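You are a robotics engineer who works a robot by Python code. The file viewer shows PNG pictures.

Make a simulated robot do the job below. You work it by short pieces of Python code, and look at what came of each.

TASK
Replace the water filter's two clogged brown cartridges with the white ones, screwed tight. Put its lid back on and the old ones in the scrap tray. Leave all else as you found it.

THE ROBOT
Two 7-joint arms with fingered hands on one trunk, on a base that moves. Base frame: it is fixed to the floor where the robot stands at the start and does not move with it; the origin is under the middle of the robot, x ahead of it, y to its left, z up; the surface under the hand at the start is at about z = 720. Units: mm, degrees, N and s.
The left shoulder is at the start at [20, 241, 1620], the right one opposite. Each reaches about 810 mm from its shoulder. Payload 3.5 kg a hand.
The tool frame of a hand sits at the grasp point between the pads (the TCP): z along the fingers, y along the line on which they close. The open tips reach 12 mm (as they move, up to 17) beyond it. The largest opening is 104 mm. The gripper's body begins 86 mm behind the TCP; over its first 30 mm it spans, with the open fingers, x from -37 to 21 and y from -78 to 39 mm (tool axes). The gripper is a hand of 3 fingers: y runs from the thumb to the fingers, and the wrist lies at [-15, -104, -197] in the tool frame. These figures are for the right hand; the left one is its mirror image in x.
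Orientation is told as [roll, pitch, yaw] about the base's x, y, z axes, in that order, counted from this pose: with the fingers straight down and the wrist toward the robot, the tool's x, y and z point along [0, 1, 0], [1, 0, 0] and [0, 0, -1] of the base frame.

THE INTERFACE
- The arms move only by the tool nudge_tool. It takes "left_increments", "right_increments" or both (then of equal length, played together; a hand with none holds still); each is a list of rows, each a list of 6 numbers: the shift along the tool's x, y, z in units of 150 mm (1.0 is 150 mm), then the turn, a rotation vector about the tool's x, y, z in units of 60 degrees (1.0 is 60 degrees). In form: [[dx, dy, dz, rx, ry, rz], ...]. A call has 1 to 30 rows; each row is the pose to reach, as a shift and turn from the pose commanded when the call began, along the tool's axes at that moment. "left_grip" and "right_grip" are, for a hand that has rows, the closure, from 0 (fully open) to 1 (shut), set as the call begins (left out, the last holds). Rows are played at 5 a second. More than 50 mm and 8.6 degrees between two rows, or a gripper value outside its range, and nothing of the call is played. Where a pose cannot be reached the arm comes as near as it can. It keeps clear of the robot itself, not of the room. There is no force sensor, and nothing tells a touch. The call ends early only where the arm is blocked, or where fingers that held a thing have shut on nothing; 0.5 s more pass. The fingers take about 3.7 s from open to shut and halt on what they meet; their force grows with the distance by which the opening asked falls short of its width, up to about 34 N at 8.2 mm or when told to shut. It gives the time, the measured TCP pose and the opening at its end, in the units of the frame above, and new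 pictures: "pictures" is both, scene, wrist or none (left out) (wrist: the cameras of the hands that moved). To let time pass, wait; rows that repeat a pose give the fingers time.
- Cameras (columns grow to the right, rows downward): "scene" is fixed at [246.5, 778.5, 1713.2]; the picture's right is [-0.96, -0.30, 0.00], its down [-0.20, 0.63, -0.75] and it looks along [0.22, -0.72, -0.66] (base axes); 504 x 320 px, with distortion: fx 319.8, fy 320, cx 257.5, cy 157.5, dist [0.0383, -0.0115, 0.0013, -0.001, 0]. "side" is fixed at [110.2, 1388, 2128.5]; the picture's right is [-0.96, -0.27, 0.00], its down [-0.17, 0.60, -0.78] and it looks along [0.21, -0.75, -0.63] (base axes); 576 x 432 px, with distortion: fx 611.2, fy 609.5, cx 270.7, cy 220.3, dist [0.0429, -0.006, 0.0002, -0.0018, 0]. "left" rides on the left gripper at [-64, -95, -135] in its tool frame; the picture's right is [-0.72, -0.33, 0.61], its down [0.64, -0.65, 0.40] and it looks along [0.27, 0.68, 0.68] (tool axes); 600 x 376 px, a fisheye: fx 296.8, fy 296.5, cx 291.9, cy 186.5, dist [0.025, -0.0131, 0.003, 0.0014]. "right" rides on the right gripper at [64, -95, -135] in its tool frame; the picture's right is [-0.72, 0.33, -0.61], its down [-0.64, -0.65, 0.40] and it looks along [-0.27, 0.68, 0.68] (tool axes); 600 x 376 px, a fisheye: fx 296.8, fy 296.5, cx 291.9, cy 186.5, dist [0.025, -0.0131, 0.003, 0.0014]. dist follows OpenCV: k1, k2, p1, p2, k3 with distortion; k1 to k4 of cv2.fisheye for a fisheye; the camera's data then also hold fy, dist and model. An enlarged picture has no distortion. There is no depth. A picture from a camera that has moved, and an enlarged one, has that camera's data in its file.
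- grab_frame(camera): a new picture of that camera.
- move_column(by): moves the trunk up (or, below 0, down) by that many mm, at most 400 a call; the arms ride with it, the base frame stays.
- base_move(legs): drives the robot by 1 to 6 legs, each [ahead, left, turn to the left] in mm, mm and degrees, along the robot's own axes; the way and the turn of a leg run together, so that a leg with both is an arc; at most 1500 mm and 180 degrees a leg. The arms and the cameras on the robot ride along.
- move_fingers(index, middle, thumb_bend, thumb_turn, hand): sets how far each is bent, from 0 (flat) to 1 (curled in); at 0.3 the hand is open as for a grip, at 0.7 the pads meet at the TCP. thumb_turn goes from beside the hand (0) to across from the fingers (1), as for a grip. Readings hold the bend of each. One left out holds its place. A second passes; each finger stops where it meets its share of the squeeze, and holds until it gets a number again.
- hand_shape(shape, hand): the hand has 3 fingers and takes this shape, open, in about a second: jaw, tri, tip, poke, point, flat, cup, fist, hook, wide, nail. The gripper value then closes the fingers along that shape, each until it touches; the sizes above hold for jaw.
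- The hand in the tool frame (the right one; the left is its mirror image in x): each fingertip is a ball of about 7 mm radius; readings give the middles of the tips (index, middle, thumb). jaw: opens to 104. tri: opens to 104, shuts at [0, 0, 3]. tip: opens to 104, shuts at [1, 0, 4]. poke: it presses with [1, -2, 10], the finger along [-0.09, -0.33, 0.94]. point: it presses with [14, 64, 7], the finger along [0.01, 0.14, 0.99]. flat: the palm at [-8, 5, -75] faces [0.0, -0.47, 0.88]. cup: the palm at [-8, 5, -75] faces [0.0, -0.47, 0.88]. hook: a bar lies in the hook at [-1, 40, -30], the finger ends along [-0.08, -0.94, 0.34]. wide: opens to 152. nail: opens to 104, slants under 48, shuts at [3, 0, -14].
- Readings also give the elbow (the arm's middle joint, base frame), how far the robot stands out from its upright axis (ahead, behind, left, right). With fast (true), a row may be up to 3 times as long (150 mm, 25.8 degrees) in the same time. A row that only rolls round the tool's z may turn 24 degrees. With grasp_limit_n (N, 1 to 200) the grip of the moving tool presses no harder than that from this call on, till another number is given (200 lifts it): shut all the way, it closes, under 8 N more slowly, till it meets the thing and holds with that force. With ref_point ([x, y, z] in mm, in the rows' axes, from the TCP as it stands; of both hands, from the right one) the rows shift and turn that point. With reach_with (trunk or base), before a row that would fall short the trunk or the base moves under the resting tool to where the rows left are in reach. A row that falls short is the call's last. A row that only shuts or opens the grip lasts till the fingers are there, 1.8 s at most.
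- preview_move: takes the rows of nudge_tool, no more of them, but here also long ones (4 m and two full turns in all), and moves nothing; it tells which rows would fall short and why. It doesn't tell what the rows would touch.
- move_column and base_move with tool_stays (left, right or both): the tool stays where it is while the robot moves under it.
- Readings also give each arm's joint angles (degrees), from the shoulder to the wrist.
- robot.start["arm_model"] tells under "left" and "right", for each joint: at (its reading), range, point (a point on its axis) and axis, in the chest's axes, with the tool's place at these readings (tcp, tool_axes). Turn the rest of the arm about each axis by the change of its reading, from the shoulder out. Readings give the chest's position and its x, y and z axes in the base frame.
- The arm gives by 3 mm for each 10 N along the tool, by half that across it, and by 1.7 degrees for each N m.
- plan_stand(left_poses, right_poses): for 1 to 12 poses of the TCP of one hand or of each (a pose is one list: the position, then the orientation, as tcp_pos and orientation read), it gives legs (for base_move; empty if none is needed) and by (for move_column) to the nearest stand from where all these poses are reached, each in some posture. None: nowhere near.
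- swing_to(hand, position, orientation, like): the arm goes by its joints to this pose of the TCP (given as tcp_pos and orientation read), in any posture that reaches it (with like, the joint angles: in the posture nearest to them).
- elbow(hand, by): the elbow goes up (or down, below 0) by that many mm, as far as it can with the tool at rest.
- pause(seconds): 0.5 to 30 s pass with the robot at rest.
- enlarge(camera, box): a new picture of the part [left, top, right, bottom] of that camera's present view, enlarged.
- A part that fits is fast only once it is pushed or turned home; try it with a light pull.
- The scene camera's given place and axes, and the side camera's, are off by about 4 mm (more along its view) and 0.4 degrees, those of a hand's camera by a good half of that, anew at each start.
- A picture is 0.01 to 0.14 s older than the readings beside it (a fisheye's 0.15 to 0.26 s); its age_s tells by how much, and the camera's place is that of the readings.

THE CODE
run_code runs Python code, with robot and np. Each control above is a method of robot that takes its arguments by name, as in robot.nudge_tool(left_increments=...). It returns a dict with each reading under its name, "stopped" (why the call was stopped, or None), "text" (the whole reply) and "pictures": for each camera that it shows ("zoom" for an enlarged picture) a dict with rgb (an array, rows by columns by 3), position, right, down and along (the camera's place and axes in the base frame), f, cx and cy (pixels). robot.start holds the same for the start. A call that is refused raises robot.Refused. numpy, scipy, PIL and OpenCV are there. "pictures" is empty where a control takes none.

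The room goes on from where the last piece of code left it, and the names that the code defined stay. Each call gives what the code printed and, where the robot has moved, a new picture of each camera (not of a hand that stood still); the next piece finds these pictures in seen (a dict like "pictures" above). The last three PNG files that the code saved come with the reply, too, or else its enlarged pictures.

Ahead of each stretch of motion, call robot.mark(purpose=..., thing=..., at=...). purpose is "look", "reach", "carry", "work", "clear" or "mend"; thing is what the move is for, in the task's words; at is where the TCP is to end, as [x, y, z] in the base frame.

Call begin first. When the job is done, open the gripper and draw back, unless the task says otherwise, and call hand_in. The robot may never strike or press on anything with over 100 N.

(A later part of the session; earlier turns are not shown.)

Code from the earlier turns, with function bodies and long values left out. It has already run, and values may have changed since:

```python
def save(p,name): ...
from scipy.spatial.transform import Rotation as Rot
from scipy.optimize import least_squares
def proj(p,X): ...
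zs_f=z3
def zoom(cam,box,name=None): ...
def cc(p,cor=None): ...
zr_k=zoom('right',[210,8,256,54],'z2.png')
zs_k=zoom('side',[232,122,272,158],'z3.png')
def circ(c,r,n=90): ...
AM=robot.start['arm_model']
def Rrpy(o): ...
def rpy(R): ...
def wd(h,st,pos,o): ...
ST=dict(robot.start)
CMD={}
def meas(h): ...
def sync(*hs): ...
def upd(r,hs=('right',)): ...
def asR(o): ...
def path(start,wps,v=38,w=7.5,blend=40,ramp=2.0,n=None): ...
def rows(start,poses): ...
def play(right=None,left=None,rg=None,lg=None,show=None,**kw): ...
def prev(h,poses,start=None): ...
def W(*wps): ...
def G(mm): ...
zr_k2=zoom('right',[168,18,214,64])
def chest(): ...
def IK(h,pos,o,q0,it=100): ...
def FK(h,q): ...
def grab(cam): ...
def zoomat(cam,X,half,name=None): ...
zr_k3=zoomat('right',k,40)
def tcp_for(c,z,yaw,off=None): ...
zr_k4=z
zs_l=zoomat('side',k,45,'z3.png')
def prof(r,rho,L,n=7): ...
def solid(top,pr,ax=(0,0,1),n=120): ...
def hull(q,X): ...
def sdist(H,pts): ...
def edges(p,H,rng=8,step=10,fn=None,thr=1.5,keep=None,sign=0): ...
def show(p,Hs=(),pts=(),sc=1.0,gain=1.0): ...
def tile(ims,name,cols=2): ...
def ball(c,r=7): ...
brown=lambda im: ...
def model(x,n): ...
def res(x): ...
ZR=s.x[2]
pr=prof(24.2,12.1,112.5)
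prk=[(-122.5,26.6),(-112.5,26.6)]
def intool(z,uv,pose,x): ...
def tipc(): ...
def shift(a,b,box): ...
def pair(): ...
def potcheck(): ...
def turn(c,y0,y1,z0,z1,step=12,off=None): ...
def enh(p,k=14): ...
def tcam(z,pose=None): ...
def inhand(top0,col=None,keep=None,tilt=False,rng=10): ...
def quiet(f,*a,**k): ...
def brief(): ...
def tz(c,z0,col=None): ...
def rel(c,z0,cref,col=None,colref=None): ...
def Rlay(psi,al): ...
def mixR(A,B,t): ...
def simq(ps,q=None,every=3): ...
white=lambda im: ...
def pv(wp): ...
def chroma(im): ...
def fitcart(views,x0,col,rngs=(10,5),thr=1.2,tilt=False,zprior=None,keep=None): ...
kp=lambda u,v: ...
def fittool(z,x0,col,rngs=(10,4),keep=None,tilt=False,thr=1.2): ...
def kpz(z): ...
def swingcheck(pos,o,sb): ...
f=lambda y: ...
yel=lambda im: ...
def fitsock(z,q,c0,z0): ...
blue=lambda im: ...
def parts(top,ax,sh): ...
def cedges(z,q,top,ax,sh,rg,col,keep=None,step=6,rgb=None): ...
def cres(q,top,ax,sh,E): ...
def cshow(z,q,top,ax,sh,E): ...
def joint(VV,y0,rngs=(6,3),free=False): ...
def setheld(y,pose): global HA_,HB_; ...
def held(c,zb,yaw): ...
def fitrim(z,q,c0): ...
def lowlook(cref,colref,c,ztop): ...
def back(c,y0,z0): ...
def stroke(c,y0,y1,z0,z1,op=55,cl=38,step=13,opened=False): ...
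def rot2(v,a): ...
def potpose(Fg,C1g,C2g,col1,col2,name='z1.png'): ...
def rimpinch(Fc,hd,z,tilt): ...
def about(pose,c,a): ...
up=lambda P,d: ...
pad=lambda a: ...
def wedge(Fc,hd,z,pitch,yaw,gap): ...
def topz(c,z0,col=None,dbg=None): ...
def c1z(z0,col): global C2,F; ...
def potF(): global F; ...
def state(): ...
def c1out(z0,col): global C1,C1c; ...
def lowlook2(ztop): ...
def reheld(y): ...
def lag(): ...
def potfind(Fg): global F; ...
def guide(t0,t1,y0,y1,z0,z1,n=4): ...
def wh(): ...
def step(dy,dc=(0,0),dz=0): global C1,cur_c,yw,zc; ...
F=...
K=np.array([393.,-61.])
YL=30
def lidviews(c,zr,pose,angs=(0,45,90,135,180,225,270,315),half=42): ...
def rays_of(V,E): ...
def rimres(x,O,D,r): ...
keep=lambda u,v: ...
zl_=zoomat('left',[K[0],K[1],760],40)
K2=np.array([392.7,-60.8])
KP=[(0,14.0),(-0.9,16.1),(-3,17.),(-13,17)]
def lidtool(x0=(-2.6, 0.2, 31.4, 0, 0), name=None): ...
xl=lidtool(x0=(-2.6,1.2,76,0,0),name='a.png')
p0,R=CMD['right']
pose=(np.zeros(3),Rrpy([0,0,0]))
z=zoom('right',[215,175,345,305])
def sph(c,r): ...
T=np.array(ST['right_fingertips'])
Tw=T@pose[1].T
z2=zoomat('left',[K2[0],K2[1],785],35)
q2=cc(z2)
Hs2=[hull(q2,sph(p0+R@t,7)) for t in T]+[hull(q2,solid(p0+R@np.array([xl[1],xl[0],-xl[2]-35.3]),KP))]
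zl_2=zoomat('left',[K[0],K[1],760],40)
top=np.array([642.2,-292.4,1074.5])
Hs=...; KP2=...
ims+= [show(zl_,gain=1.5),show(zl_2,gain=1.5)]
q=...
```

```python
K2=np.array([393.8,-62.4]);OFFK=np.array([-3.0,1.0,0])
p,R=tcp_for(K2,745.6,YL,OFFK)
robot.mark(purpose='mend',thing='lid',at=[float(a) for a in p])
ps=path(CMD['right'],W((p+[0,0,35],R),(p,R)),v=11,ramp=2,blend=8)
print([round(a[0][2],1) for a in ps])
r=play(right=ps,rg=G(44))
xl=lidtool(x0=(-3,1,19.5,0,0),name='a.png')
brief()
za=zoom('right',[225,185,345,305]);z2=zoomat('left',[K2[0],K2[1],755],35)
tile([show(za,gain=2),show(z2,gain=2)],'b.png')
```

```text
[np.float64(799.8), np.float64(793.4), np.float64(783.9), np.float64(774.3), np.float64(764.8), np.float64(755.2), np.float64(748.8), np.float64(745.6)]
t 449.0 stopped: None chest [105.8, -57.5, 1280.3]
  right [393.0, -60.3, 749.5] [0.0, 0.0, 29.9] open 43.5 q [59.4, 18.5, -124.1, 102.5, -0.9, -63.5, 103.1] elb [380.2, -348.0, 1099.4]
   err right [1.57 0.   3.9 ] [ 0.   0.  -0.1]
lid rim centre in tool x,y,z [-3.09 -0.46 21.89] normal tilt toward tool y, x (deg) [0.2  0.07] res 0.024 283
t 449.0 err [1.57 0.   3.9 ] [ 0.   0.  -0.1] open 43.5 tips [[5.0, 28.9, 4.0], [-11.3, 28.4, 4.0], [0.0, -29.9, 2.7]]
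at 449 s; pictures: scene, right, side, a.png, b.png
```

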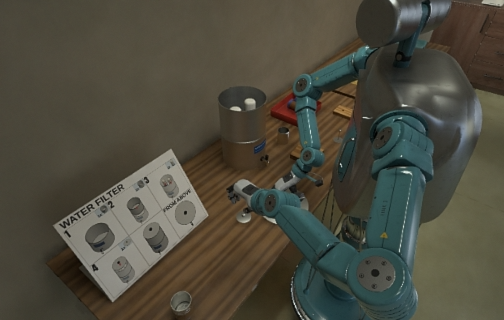

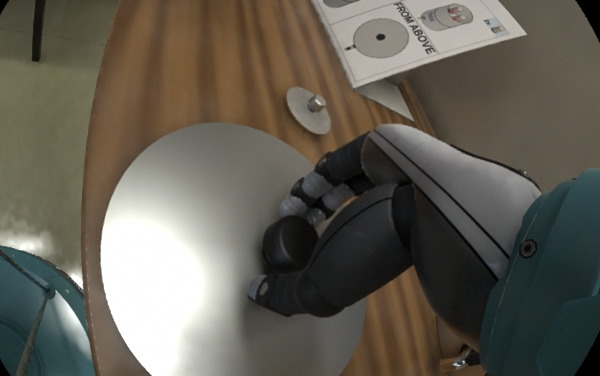

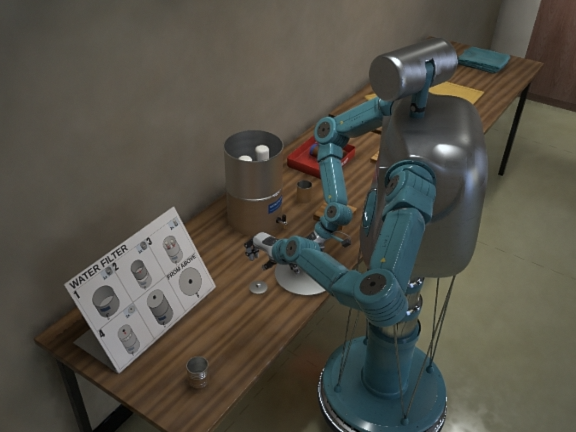

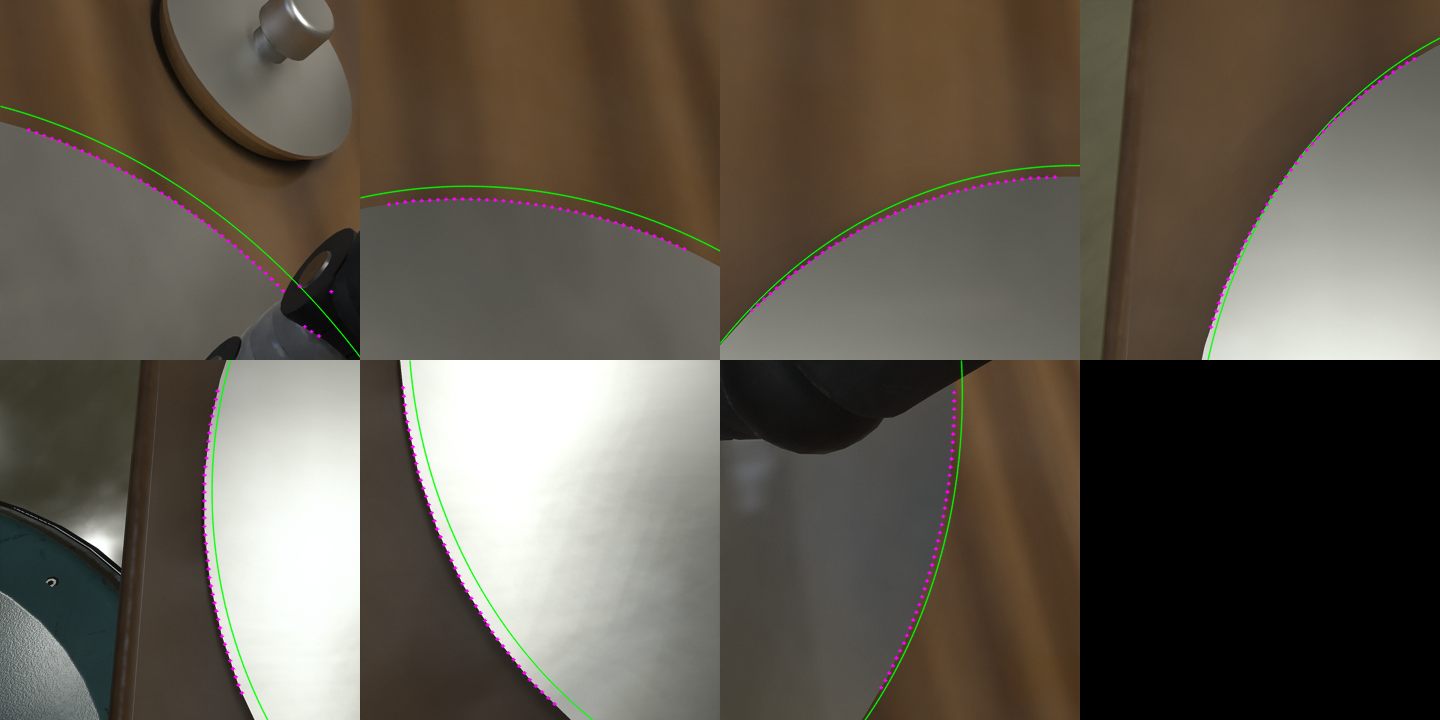

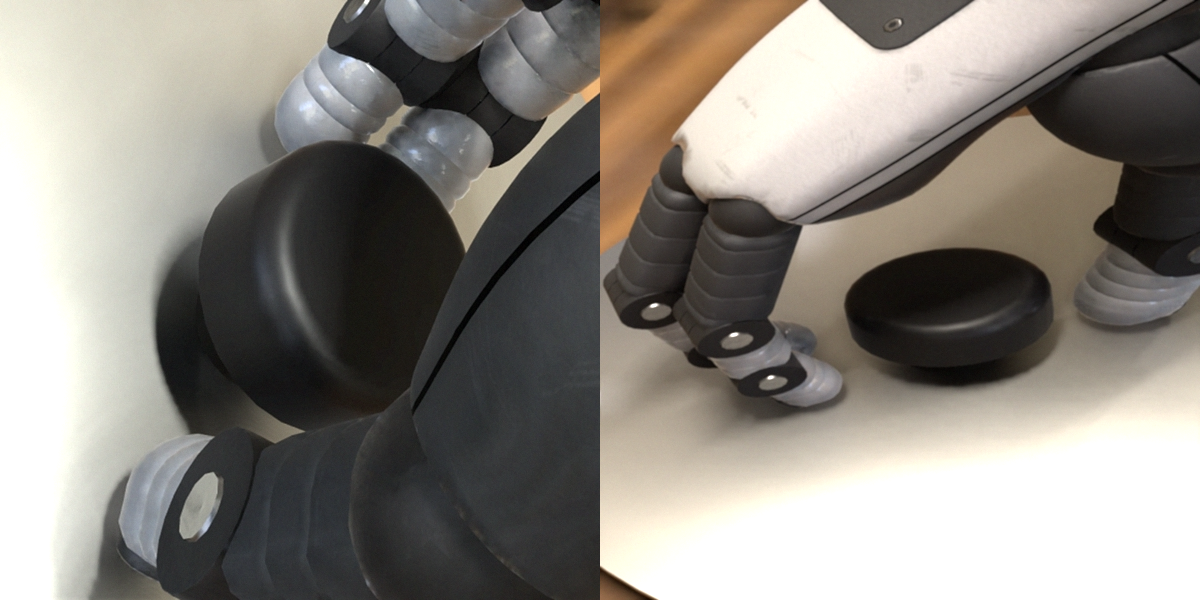

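```python
p,R=CMD['right'];p=p+[0,0,1.2]
r=play(right=[(p,R)]*4,rg=G(16),grasp_limit_n=20)
xl=lidtool(x0=(-3,0,21,0,0))
brief()
za=zoom('right',[225,185,345,305]);z2=zoomat('left',[K2[0],K2[1],755],35)
tile([show(za,gain=2),show(z2,gain=2)],'b.png')
```

```text
t 450.3 stopped: None chest [105.6, -57.4, 1280.2]
  right [389.1, -58.0, 749.0] [0.2, 0.2, 30.2] open 23.5 q [59.4, 18.6, -124.1, 102.7, -0.8, -63.4, 103.1] elb [380.2, -348.0, 1099.4]
   err right [-2.33  2.3   2.2 ] [0.07 0.27 0.2 ]
lid rim centre in tool x,y,z [-4.82  1.44 22.01] normal tilt toward tool y, x (deg) [-0.09  0.33] res 0.028 285
t 450.3 err [-2.33  2.3   2.2 ] [0.07 0.27 0.2 ] open 23.5 tips [[5.6, 16.1, 2.9], [-10.6, 17.1, 3.6], [-0.1, -18.2, 2.7]]
at 450 s; pictures: scene, right, side, b.png
```

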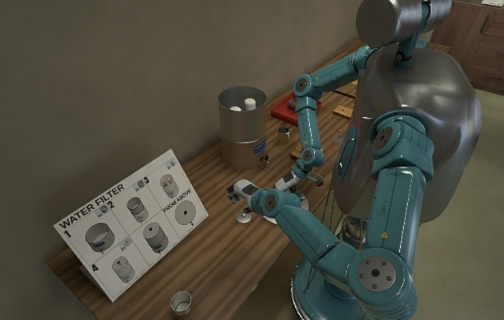

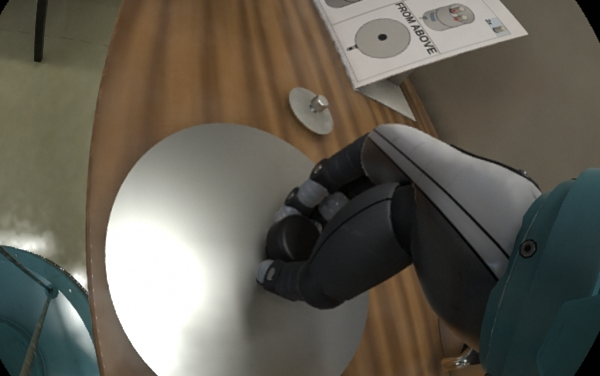

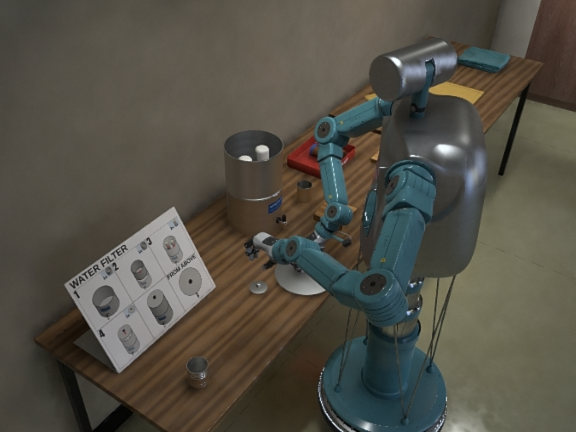

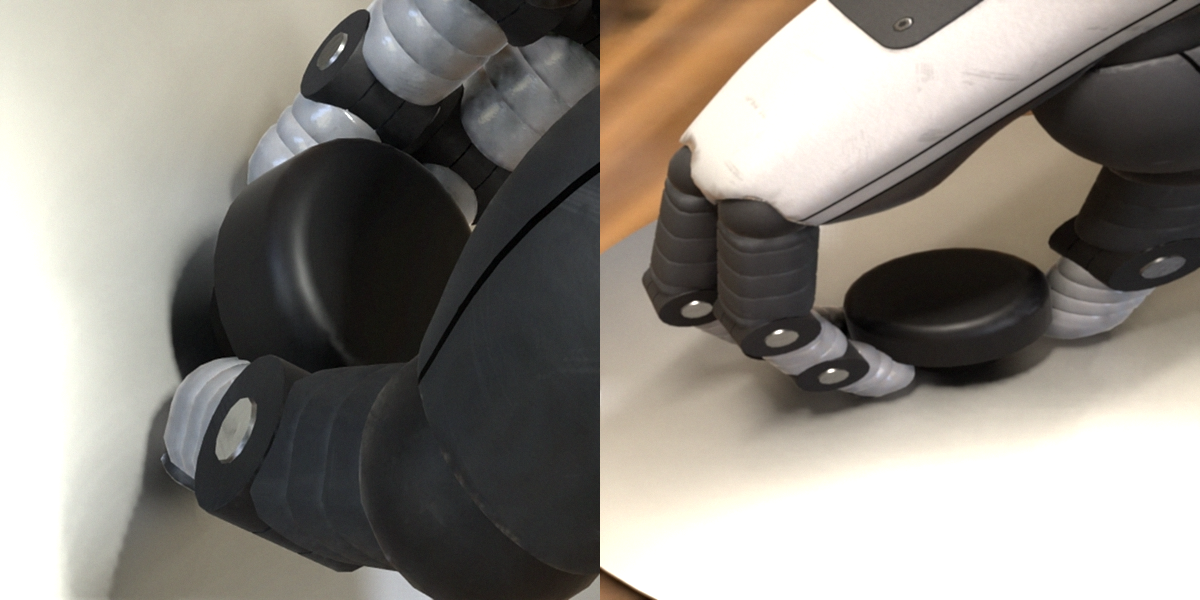

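```python
robot.mark(purpose='carry',thing='lid',at=[float(F[0]),float(F[1]),1061.])
p0,R=CMD['right']
ps=path(CMD['right'],W((p0+[0,0,28],R)),v=8,ramp=2)
r=play(right=ps)
brief()
xl=lidtool(x0=(-4,1,22,0,0),name='a.png')
zb=zoom('right',[225,185,345,305]);z2=zoomat('left',[K2[0],K2[1],780],35)
tile([show(zb,gain=2),show(z2,gain=2)],'b.png')
```

```text
t 451.9 stopped: None chest [106.2, -57.4, 1280.3]
  right [389.6, -61.2, 774.5] [-0.1, 0.1, 30.0] open 21.7 q [62.3, 20.0, -123.7, 108.5, 1.4, -66.8, 102.0] elb [392.3, -355.1, 1112.0]
   err right [-1.83 -0.9  -0.3 ] [-0.14  0.04  0.  ]
t 451.9 err [-1.83 -0.9  -0.3 ] [-0.14  0.04  0.  ] open 21.7 tips [[5.9, 16.8, 4.1], [-10.6, 17.1, 3.6], [-0.9, -18.6, 3.5]]
lid rim centre in tool x,y,z [-5.36  1.8  22.2 ] normal tilt toward tool y, x (deg) [0.12 1.37] res 0.028 286
at 452 s; pictures: scene, right, side, a.png, b.png
```

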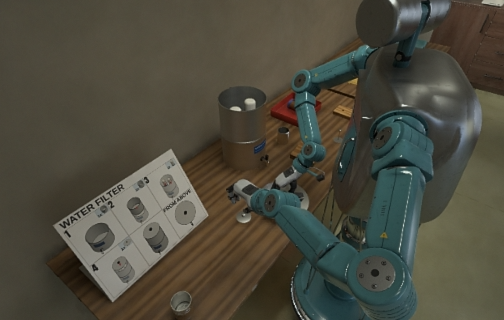

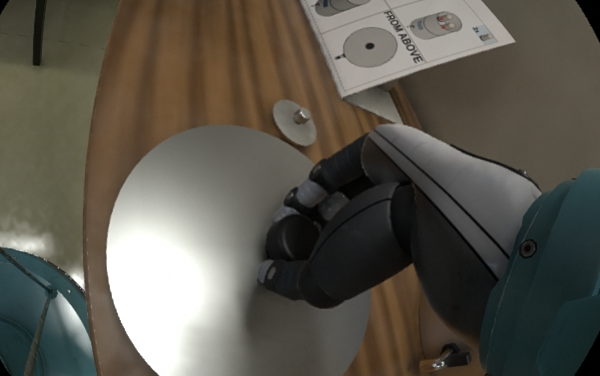

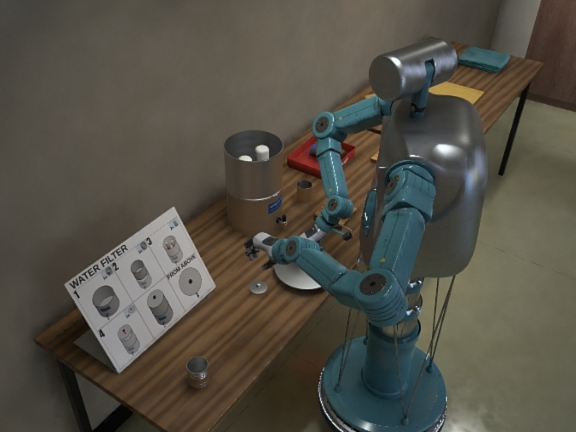

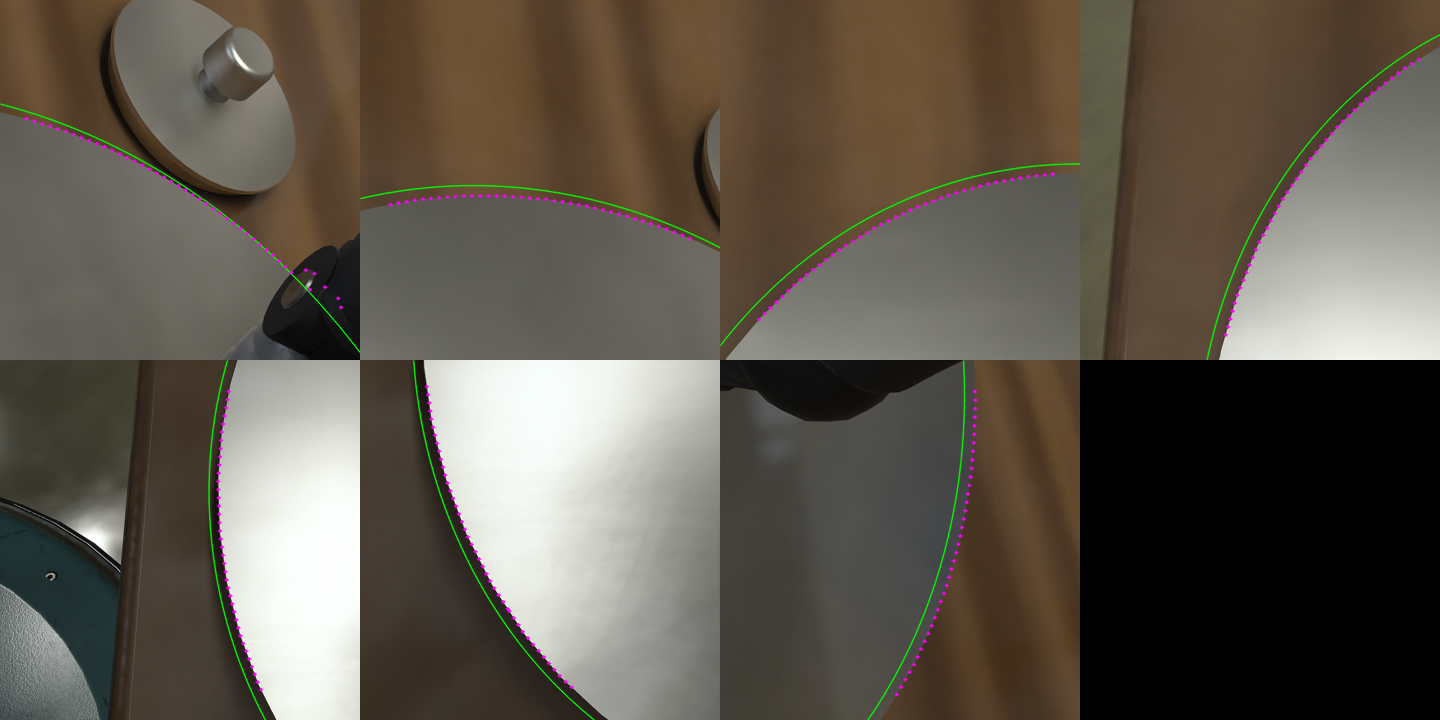

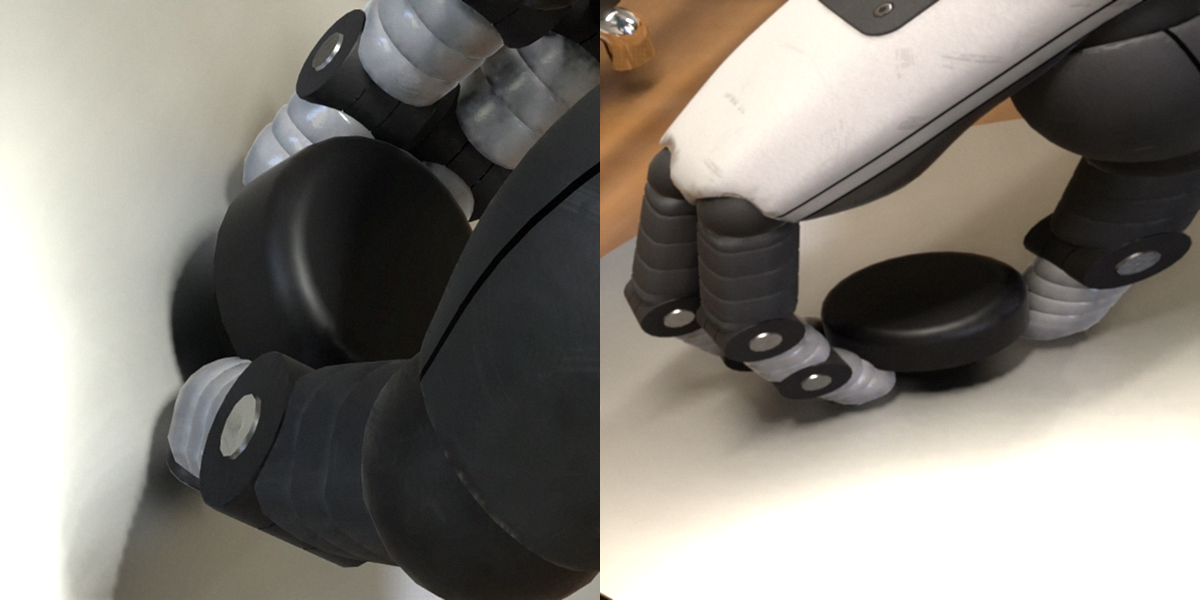

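```python
ps=path(CMD['right'],W(((420,-82,850),[0,0,29])),v=20,ramp=2)
r=play(right=ps)
brief()
xl=lidtool(x0=(-5.3,1.8,22.2,0,0))
zb=zoom('right',[225,185,345,305]);save(zb,'b.png')
print(potF())
```

```text
t 453.7 stopped: None chest [105.6, -57.2, 1279.9]
  right [420.0, -82.0, 849.5] [0.1, 0.0, 29.0] open 21.7 q [72.8, 27.5, -120.1, 121.5, 10.6, -69.3, 97.4] elb [408.7, -390.7, 1160.6]
   err right [ 0.   0.  -0.5] [ 0.09  0.05 -0.  ]
t 453.7 err [ 0.   0.  -0.5] [ 0.09  0.05 -0.  ] open 21.7 tips [[5.9, 16.8, 4.1], [-10.6, 17.1, 3.6], [-0.9, -18.6, 3.5]]
lid rim centre in tool x,y,z [-5.36  1.8  22.14] normal tilt toward tool y, x (deg) [0.17 1.4 ] res 0.027 284
[-0.01  0.05]
at 454 s; pictures: scene, right, side, b.png, z1.png
```

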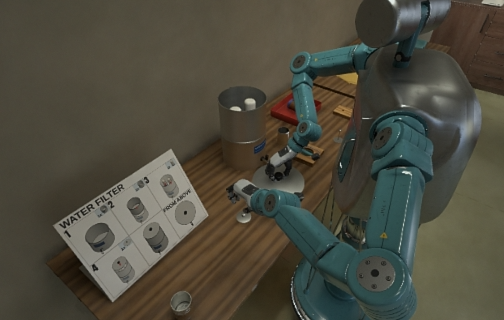

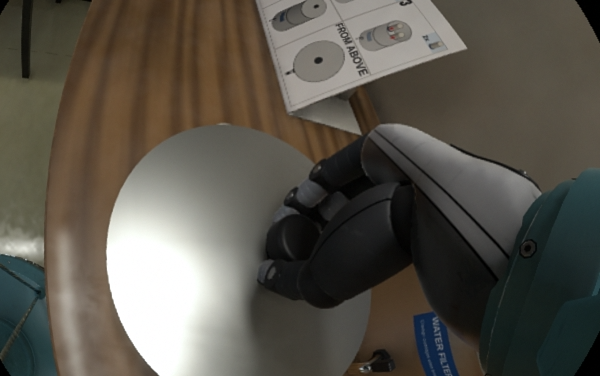

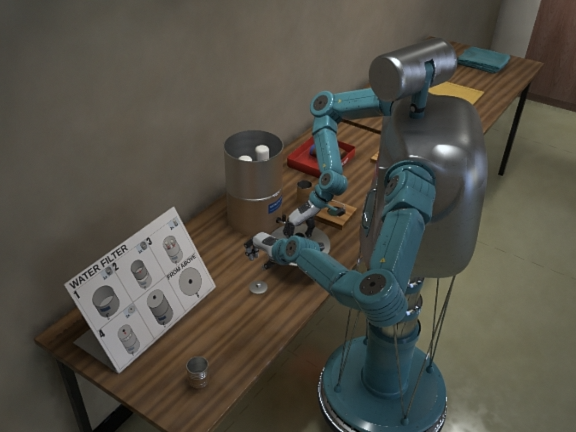

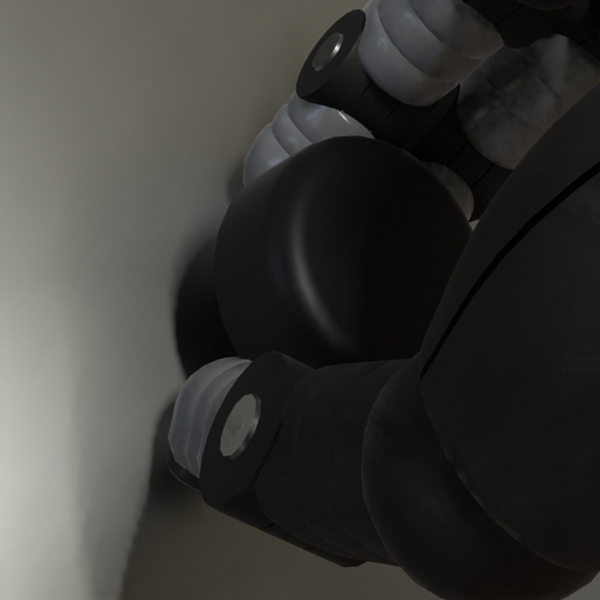

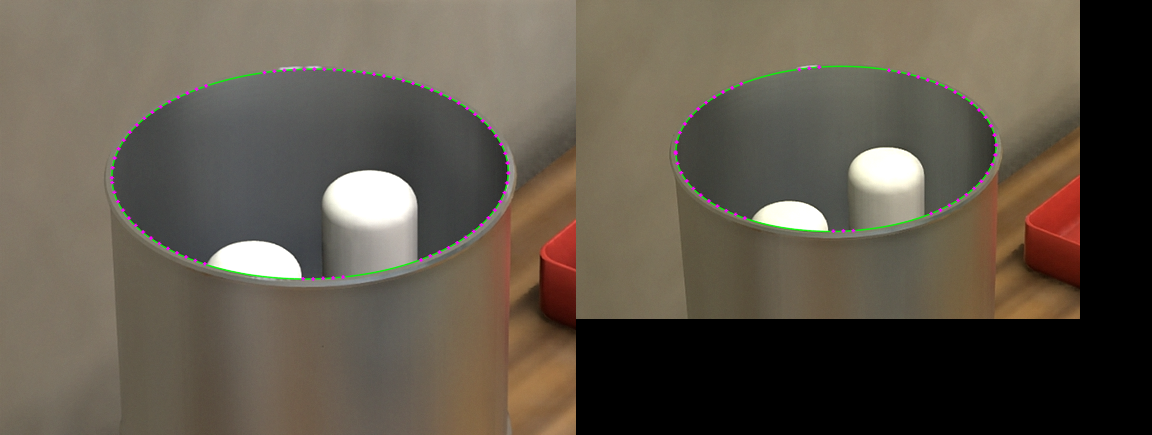

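```python
R0=Rrpy([0,0,0])
def lidpose(c,yaw,xl,bias=(0.1,0.05)):
    n=np.array([xl[3]-np.radians(bias[0]),xl[4]-np.radians(bias[1]),1.]);n/=np.linalg.norm(n)
    A=Rot.from_rotvec(np.cross(n,[0,0,1.])).as_matrix();Z=Rot.from_euler('z',yaw,degrees=True).as_matrix()
    return np.array(c,float)-Z@A@np.array(xl[:3]),Z@A@R0
YP=20
ph,Rh=lidpose([F[0],F[1],1059],YP,xl);print(F,ph,rpy(Rh))
wps=W(((465,-128,1105),[0,0,26]),(ph+[-25,25,22],Rh),(ph,Rh))
print(pv(wps))
ps=path(CMD['right'],wps,v=32,w=6,blend=55,ramp=3)
for a,b in ps: print(a.round(0),'dist',round(np.linalg.norm(a[:2]-F[:2])),'under lid',round(a[2]-22-7-3-1037))
ok=all(np.linalg.norm(a[:2]-F[:2])>235 or a[2]-32-1037>10 for a,b in ps);print(ok)
if ok:
    robot.mark(purpose='carry',thing='lid',at=[float(ph[0]),float(ph[1]),1061.])
    r=play(right=ps+[ps[-1]]);brief()
    xl=lidtool(x0=(-5.3,1.8,22.2,0,0))
    zs1=zoomat('side',[F[0],F[1],1045],40);zc1=zoomat('scene',[F[0],F[1],1045],34)
    tile([show(zs1,gain=1.7,sc=1.5),show(zc1,gain=1.7,sc=1.5)],'b.png')
```

```text
[ 640.74 -302.08] [ 637.37 -298.16 1081.26] [ 1.35 -0.07 20.  ]
every row is in reach
[421. -83. 858.] dist 310 under lid -211
[424. -86. 873.] dist 306 under lid -196
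[428. -90. 896.] dist 300 under lid -173
[434. -96. 927.] dist 292 under lid -142
[ 439. -102.  958.] dist 284 under lid -111
[ 445. -107.  989.] dist 277 under lid -80
[ 450. -113. 1020.] dist 269 under lid -49
[ 456. -118. 1051.] dist 261 under lid -18
[ 464. -127. 1077.] dist 249 under lid 8
[ 477. -140. 1095.] dist 231 under lid 26
[ 495. -157. 1103.] dist 206 under lid 34
[ 517. -179. 1104.] dist 175 under lid 35
[ 540. -201. 1104.] dist 143 under lid 35
[ 562. -224. 1104.] dist 111 under lid 35
[ 585. -246. 1103.] dist 79 under lid 34
[ 607. -268. 1098.] dist 48 under lid 29
[ 623. -284. 1094.] dist 26 under lid 25
[ 633. -293. 1085.] dist 12 under lid 16
[ 637. -298. 1081.] dist 5 under lid 12
True
t 457.9 stopped: None chest [106.5, -56.9, 1280.6]
  right [638.6, -297.3, 1080.1] [1.2, -0.1, 20.2] open 22.5 q [104.7, 61.8, -103.8, 103.8, 75.0, -51.3, 33.9] elb [331.8, -529.5, 1301.7]
   err right [ 1.23  0.86 -1.16] [-0.13 -0.08  0.2 ]
t 457.9 err [ 1.23  0.86 -1.16] [-0.13 -0.08  0.2 ] open 22.5 tips [[5.9, 16.7, 2.8], [-10.9, 16.6, 3.0], [0.3, -18.7, 3.4]]
lid rim centre in tool x,y,z [-5.17  1.8  21.9 ] normal tilt toward tool y, x (deg) [-0.18  1.87] res 0.026 230
at 458 s; pictures: scene, right, side, b.png
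```

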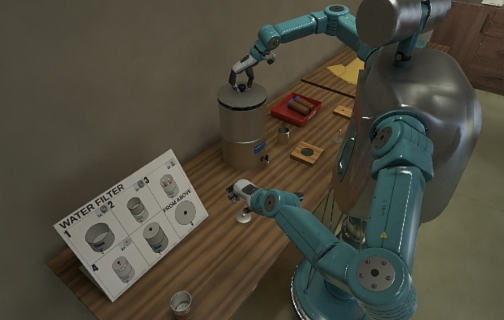

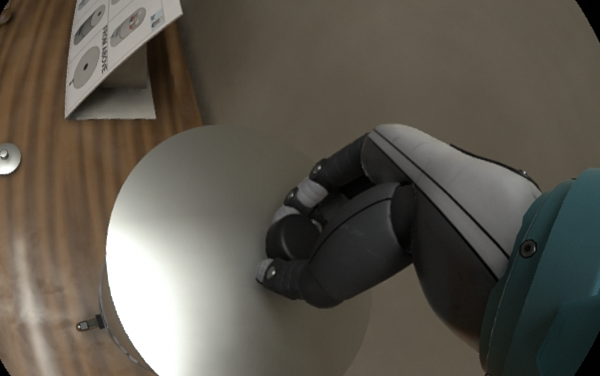

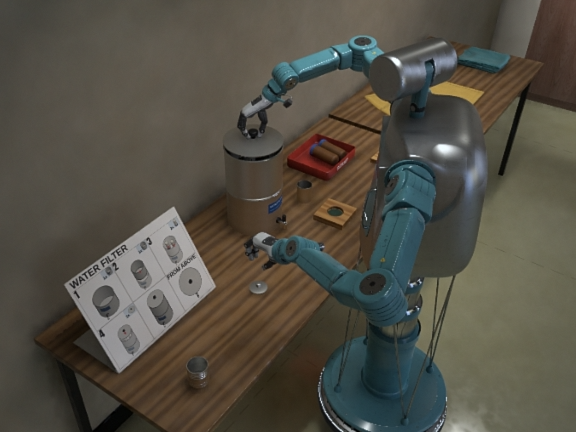

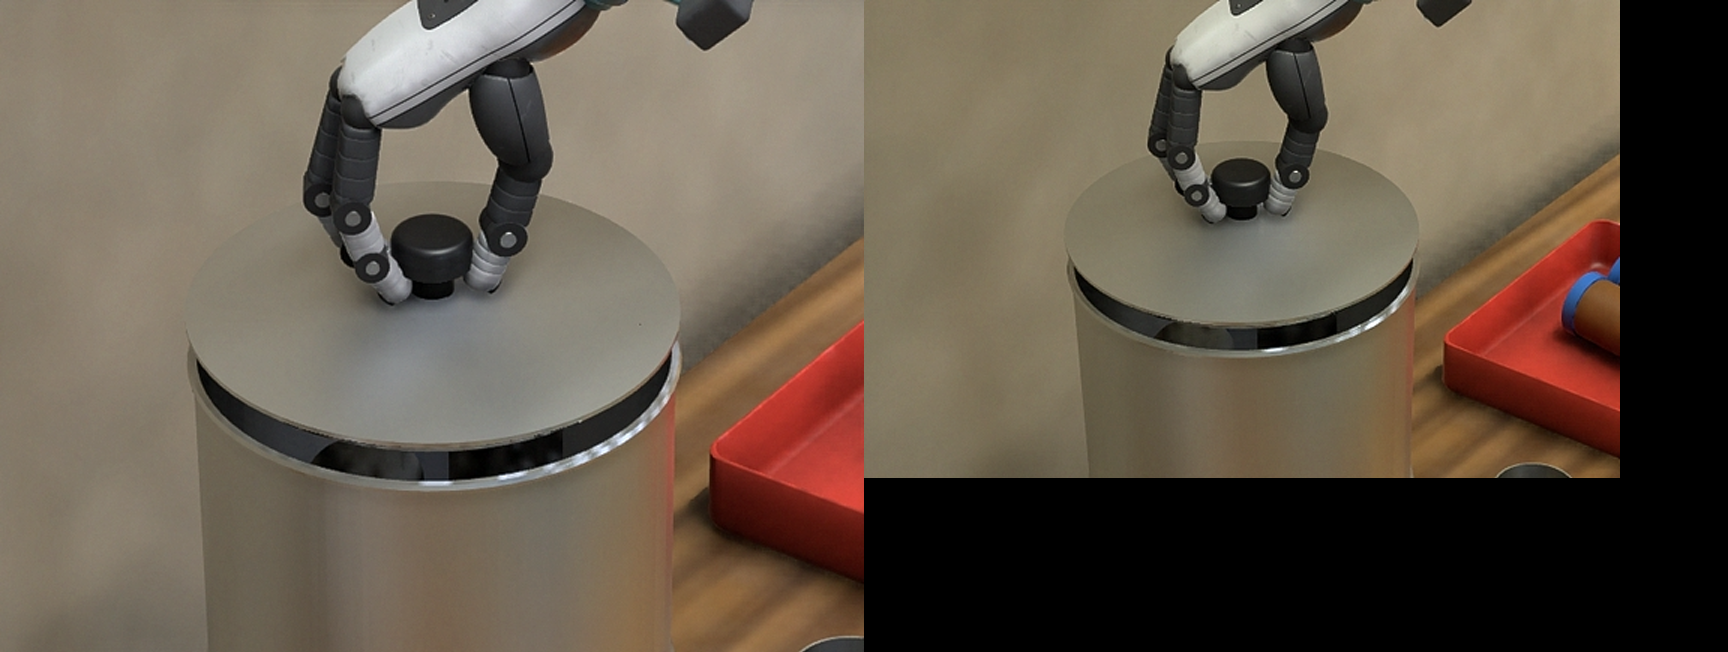

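```python
def knobfix(zk,c=None):
    out=[];ims=[];c=F if c is None else c
    for cam,half in (('side',30),('scene',28)):
        zz_=zoomat(cam,[c[0],c[1],zk-25],half);q=cc(zz_);x=np.array([c[0],c[1],zk])
        for rg in (8,3):
            H=hull(q,solid(x,KP2));e=edges(zz_,H,rg,4,thr=3,fn=lambda im:im.mean(2),sign=1)
            s=least_squares(lambda y:sdist(hull(q,solid([y[0],y[1],zk],KP2)),e),x[:2],loss='cauchy',f_scale=.5);x[:2]=s.x
        y=np.array([x[0],x[1],zk-35.3])
        for rg in (8,4):
            e2=edges(zz_,hull(q,circ(y,102,240)[:-1]),rg,8,thr=1.0,keep=lambda u,v:v<proj(q,y)[0,1]+10)
            s2=least_squares(lambda w:sdist(hull(q,circ([w[0],w[1],y[2]],102,240)[:-1]),e2),y[:2],loss='cauchy',f_scale=.5);y[:2]=s2.x
        print(cam,'knob - F',x[:2]-F[:2],np.median(np.abs(s.fun)).round(2),'rim - F',y[:2]-F[:2],np.median(np.abs(s2.fun)).round(2))
        ims.append(show(q,[hull(q,solid(x,KP2)),proj(q,circ(y,102,200)),proj(q,circ([F[0],F[1],ZR],98.4,200))],[e,e2],sc=1.5,gain=1.7));out.append(x)
    return out,ims
p,R=CMD['right'];cl=p+R@R0.T@np.array(xl[:3]);print('lid by hand cam',cl,cl[:2]-F[:2],'normal',np.degrees(R@R0.T@np.array([xl[3],xl[4],1]))[:2])
o,ims=knobfix(cl[2]+35.3-0.5)
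z=zoom('right',[60,250,186,376]);q=tcam(z,CMD['right'])
ims.append(show(q,gain=1.7));ims.append(show(grab('left'),gain=1.5))
tile(ims,'a.png',2)
```

```text
lid by hand cam [ 640.68 -301.91 1059.25] [-0.06  0.17] normal [-0.41  0.4 ]
side knob - F [-0.01  0.84] 0.49 rim - F [1.22 0.61] 0.52
scene knob - F [-0.4   0.81] 0.34 rim - F [0.78 0.6 ] 0.37
at 458 s; pictures: a.png
```

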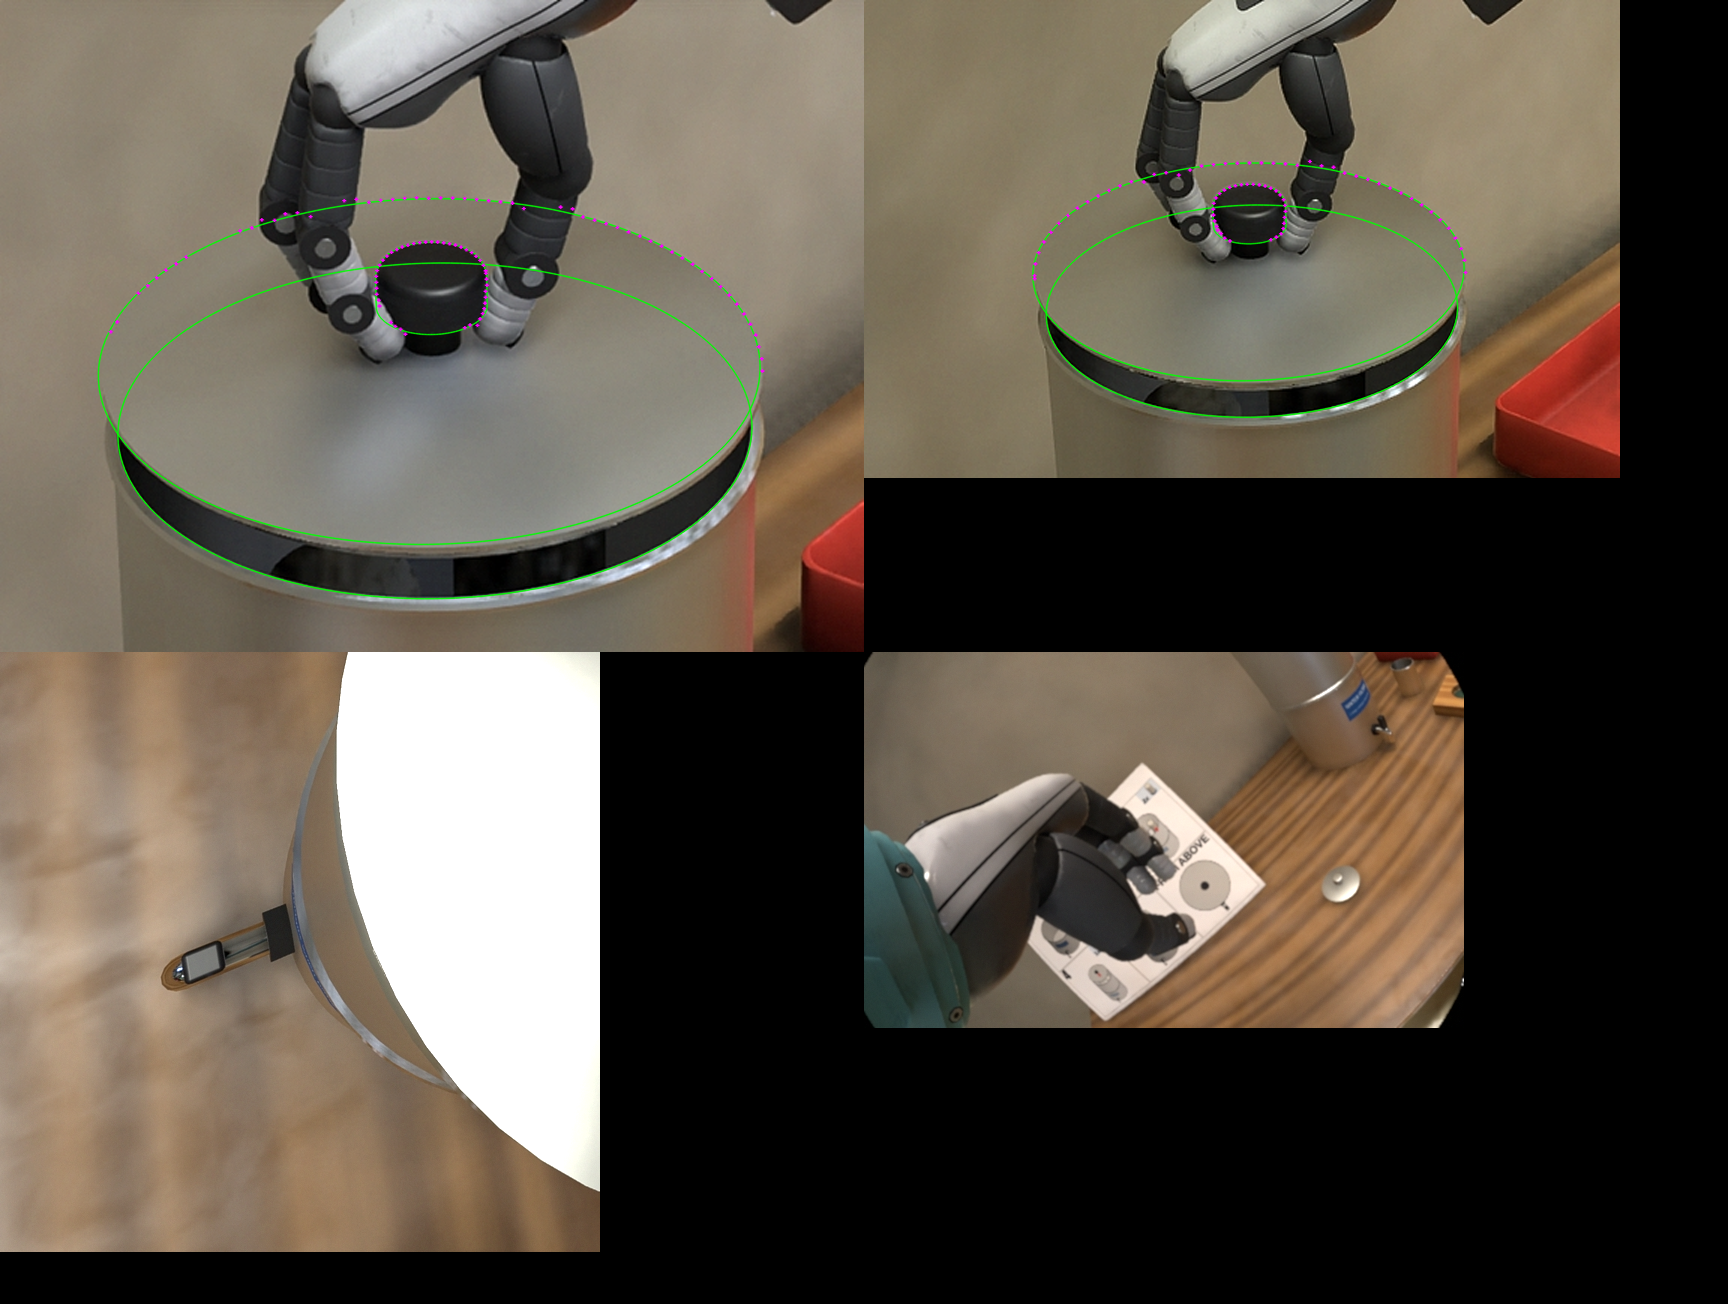

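```python
c=F[:2]+np.array([-0.8,-0.1])
p1,R1=lidpose([*c,1049],YP,xl);p2,R2=lidpose([*c,1038.5],YP,xl)
robot.mark(purpose='carry',thing='lid',at=[float(a) for a in p2])
ps=path(CMD['right'],W((p1,R1),(p2,R2)),v=5,ramp=1.5,blend=3)
r=play(right=ps);brief()
xl2=lidtool(x0=(-5.3,1.8,22.0,0,0))
p,R=CMD['right'];cl=p+R@R0.T@np.array(xl2[:3]);print('lid by hand cam',cl,cl[:2]-F[:2],'normal',np.degrees(R@R0.T@np.array([xl2[3],xl2[4],1]))[:2])
o,ims=knobfix(1074.5)
z=zoom('right',[60,250,186,376]);q=tcam(z,CMD['right'])
ims.append(show(q,gain=1.2));ims.append(show(zoomat('side',[F[0],F[1],1045],30),gain=1.7,sc=1.5))
tile(ims,'a.png',2)
```

```text
t 459.2 stopped: None chest [105.4, -56.4, 1280.5]
  right [636.1, -299.3, 1060.7] [1.6, 0.2, 20.0] open 22.5 q [104.5, 61.6, -106.8, 103.5, 74.2, -48.4, 34.8] elb [333.8, -533.6, 1300.7]
   err right [-0.72 -0.75  0.14] [-0.18 -0.15 -0.  ]
t 459.2 err [-0.72 -0.75  0.14] [-0.18 -0.15 -0.  ] open 22.5 tips [[5.9, 16.7, 2.8], [-10.9, 16.6, 3.0], [0.3, -18.7, 3.4]]
lid rim centre in tool x,y,z [-5.33  1.89 21.91] normal tilt toward tool y, x (deg) [-0.17  1.9 ] res 0.027 237
lid by hand cam [ 640.08 -302.3  1038.48] [-0.67 -0.22] normal [0.07 0.11]
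side knob - F [-0.97 -1.23] 0.44 rim - F [-0.94 -0.64] 0.21
scene knob - F [-1.12 -1.58] 0.29 rim - F [-1.05 -0.75] 0.09
at 459 s; pictures: scene, right, side, a.png
```

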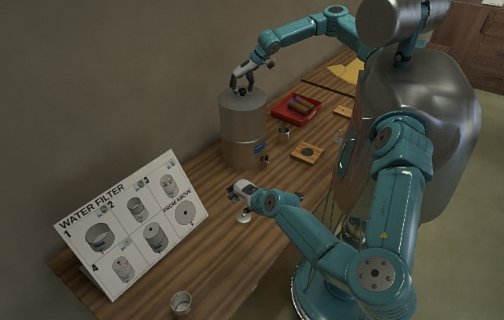

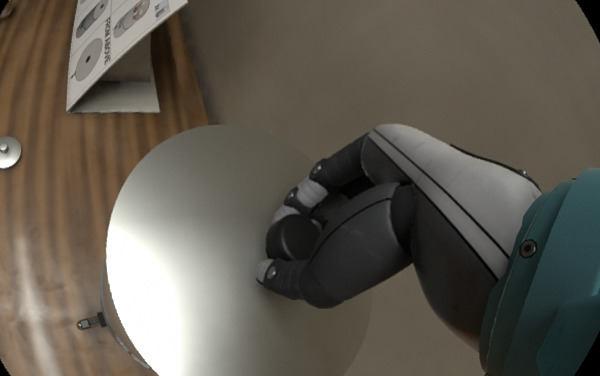

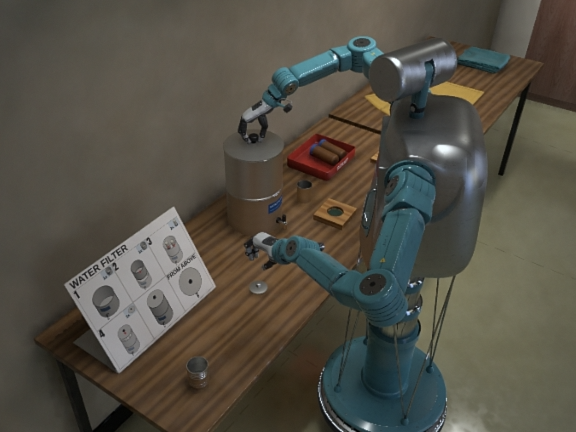

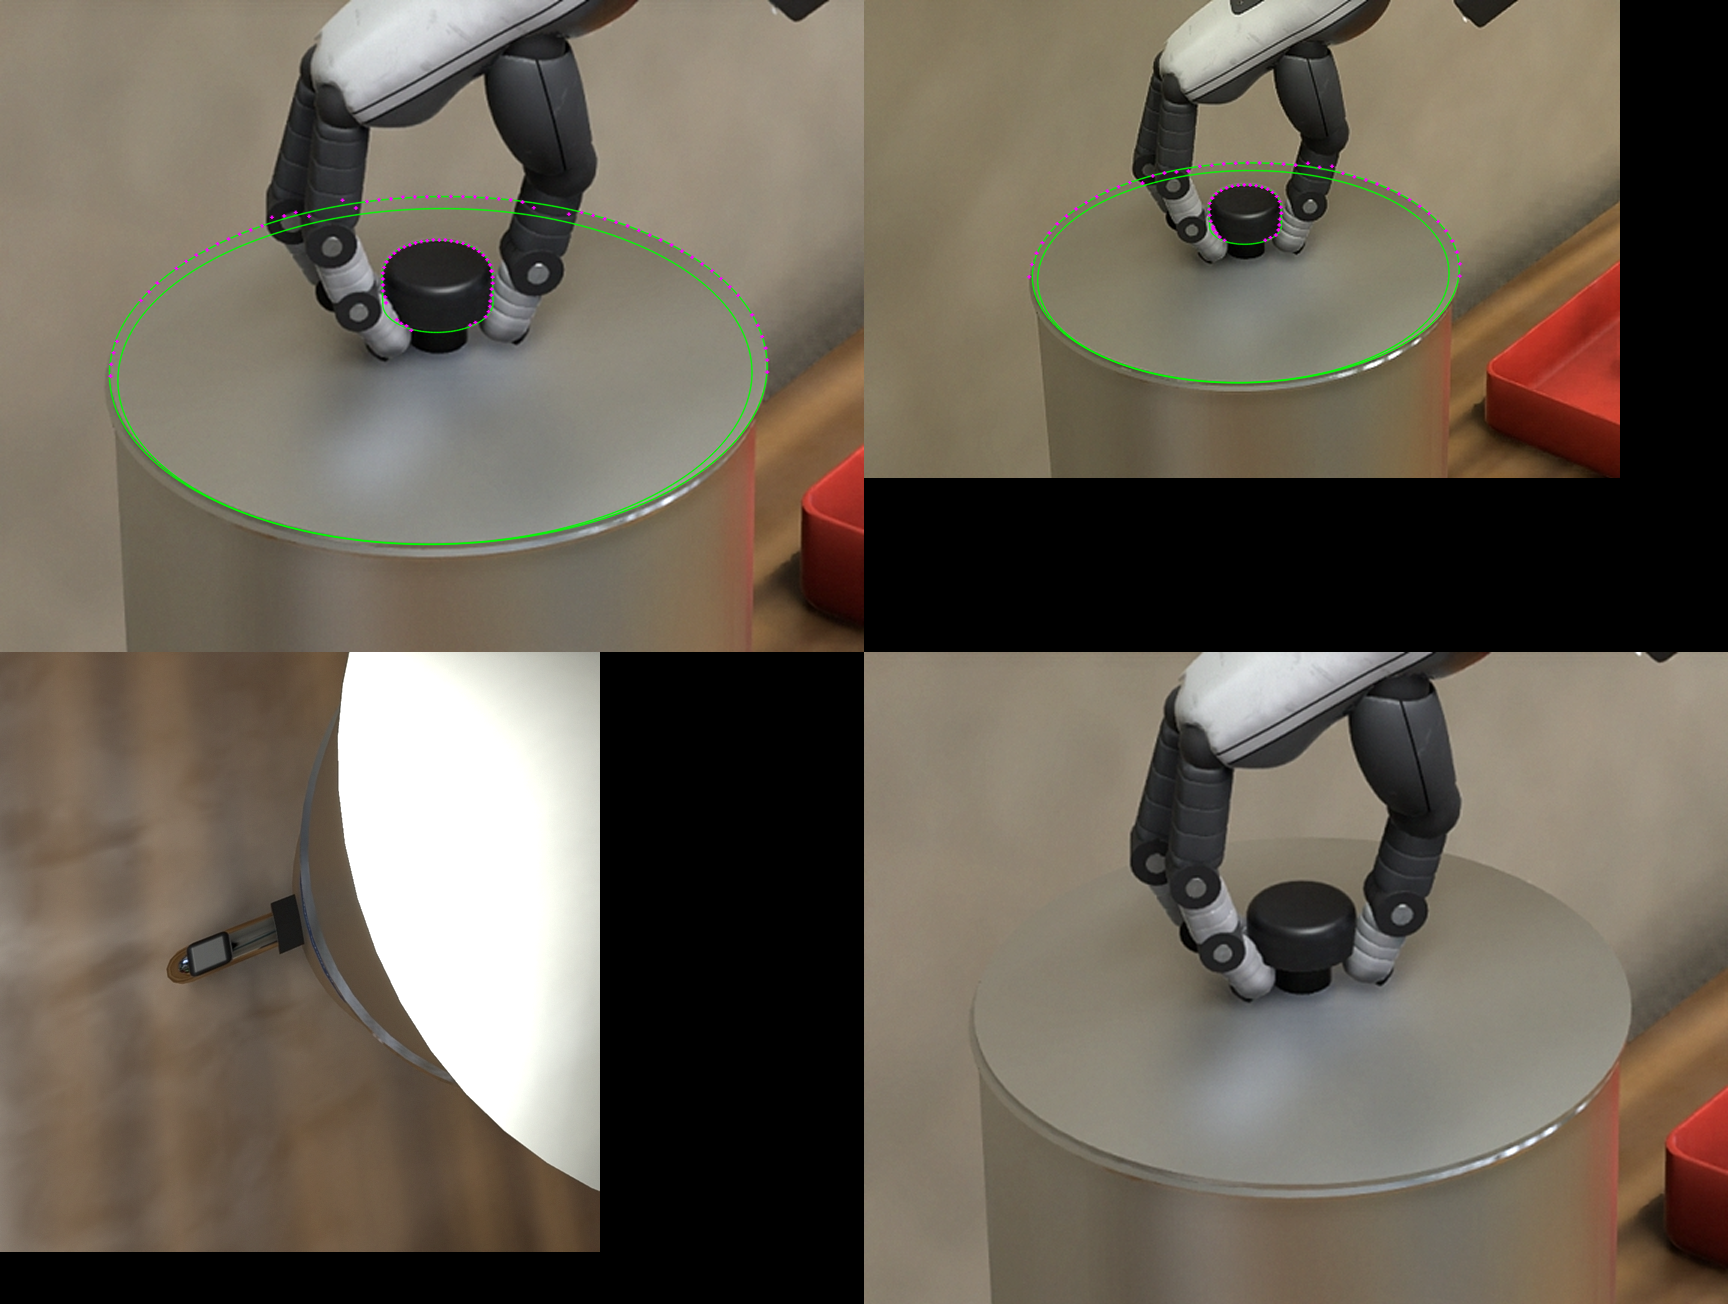

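```python
p,R=CMD['right'];pn=p+[0.9,0.6,0]
robot.mark(purpose='work',thing='lid',at=[float(pn[0]),float(pn[1]),float(pn[2]-4.5)])
r=play(right=[(pn+[0,0,-0.5],R),(pn+[0,0,-2.5],R),(pn+[0,0,-4.5],R)]);brief()
o,ims=knobfix(1074.5)
zz_=zoomat('side',[F[0],F[1],1045],30)
ims=[show(zz_,gain=1.7,sc=1.5),show(zs_f,gain=1.7,sc=1.5)]
tile(ims,'a.png',2)
```

```text
t 460.0 stopped: None chest [104.2, -56.5, 1280.4]
  right [636.9, -297.7, 1061.7] [1.8, 0.3, 20.0] open 22.6 q [104.3, 61.4, -106.7, 103.1, 74.3, -48.3, 34.7] elb [336.1, -530.6, 1299.8]
   err right [-0.82  0.25  5.64] [-0.03  0.01 -0.  ]
t 460.0 err [-0.82  0.25  5.64] [-0.03  0.01 -0.  ] open 22.6 tips [[5.9, 16.7, 2.8], [-10.9, 16.6, 3.0], [-0.1, -17.9, 2.0]]
side knob - F [-0.58 -0.99] 0.37 rim - F [-0.39 -0.43] 0.23
scene knob - F [-0.73 -1.37] 0.27 rim - F [-0.66 -0.62] 0.03
at 460 s; pictures: scene, side, a.png
```

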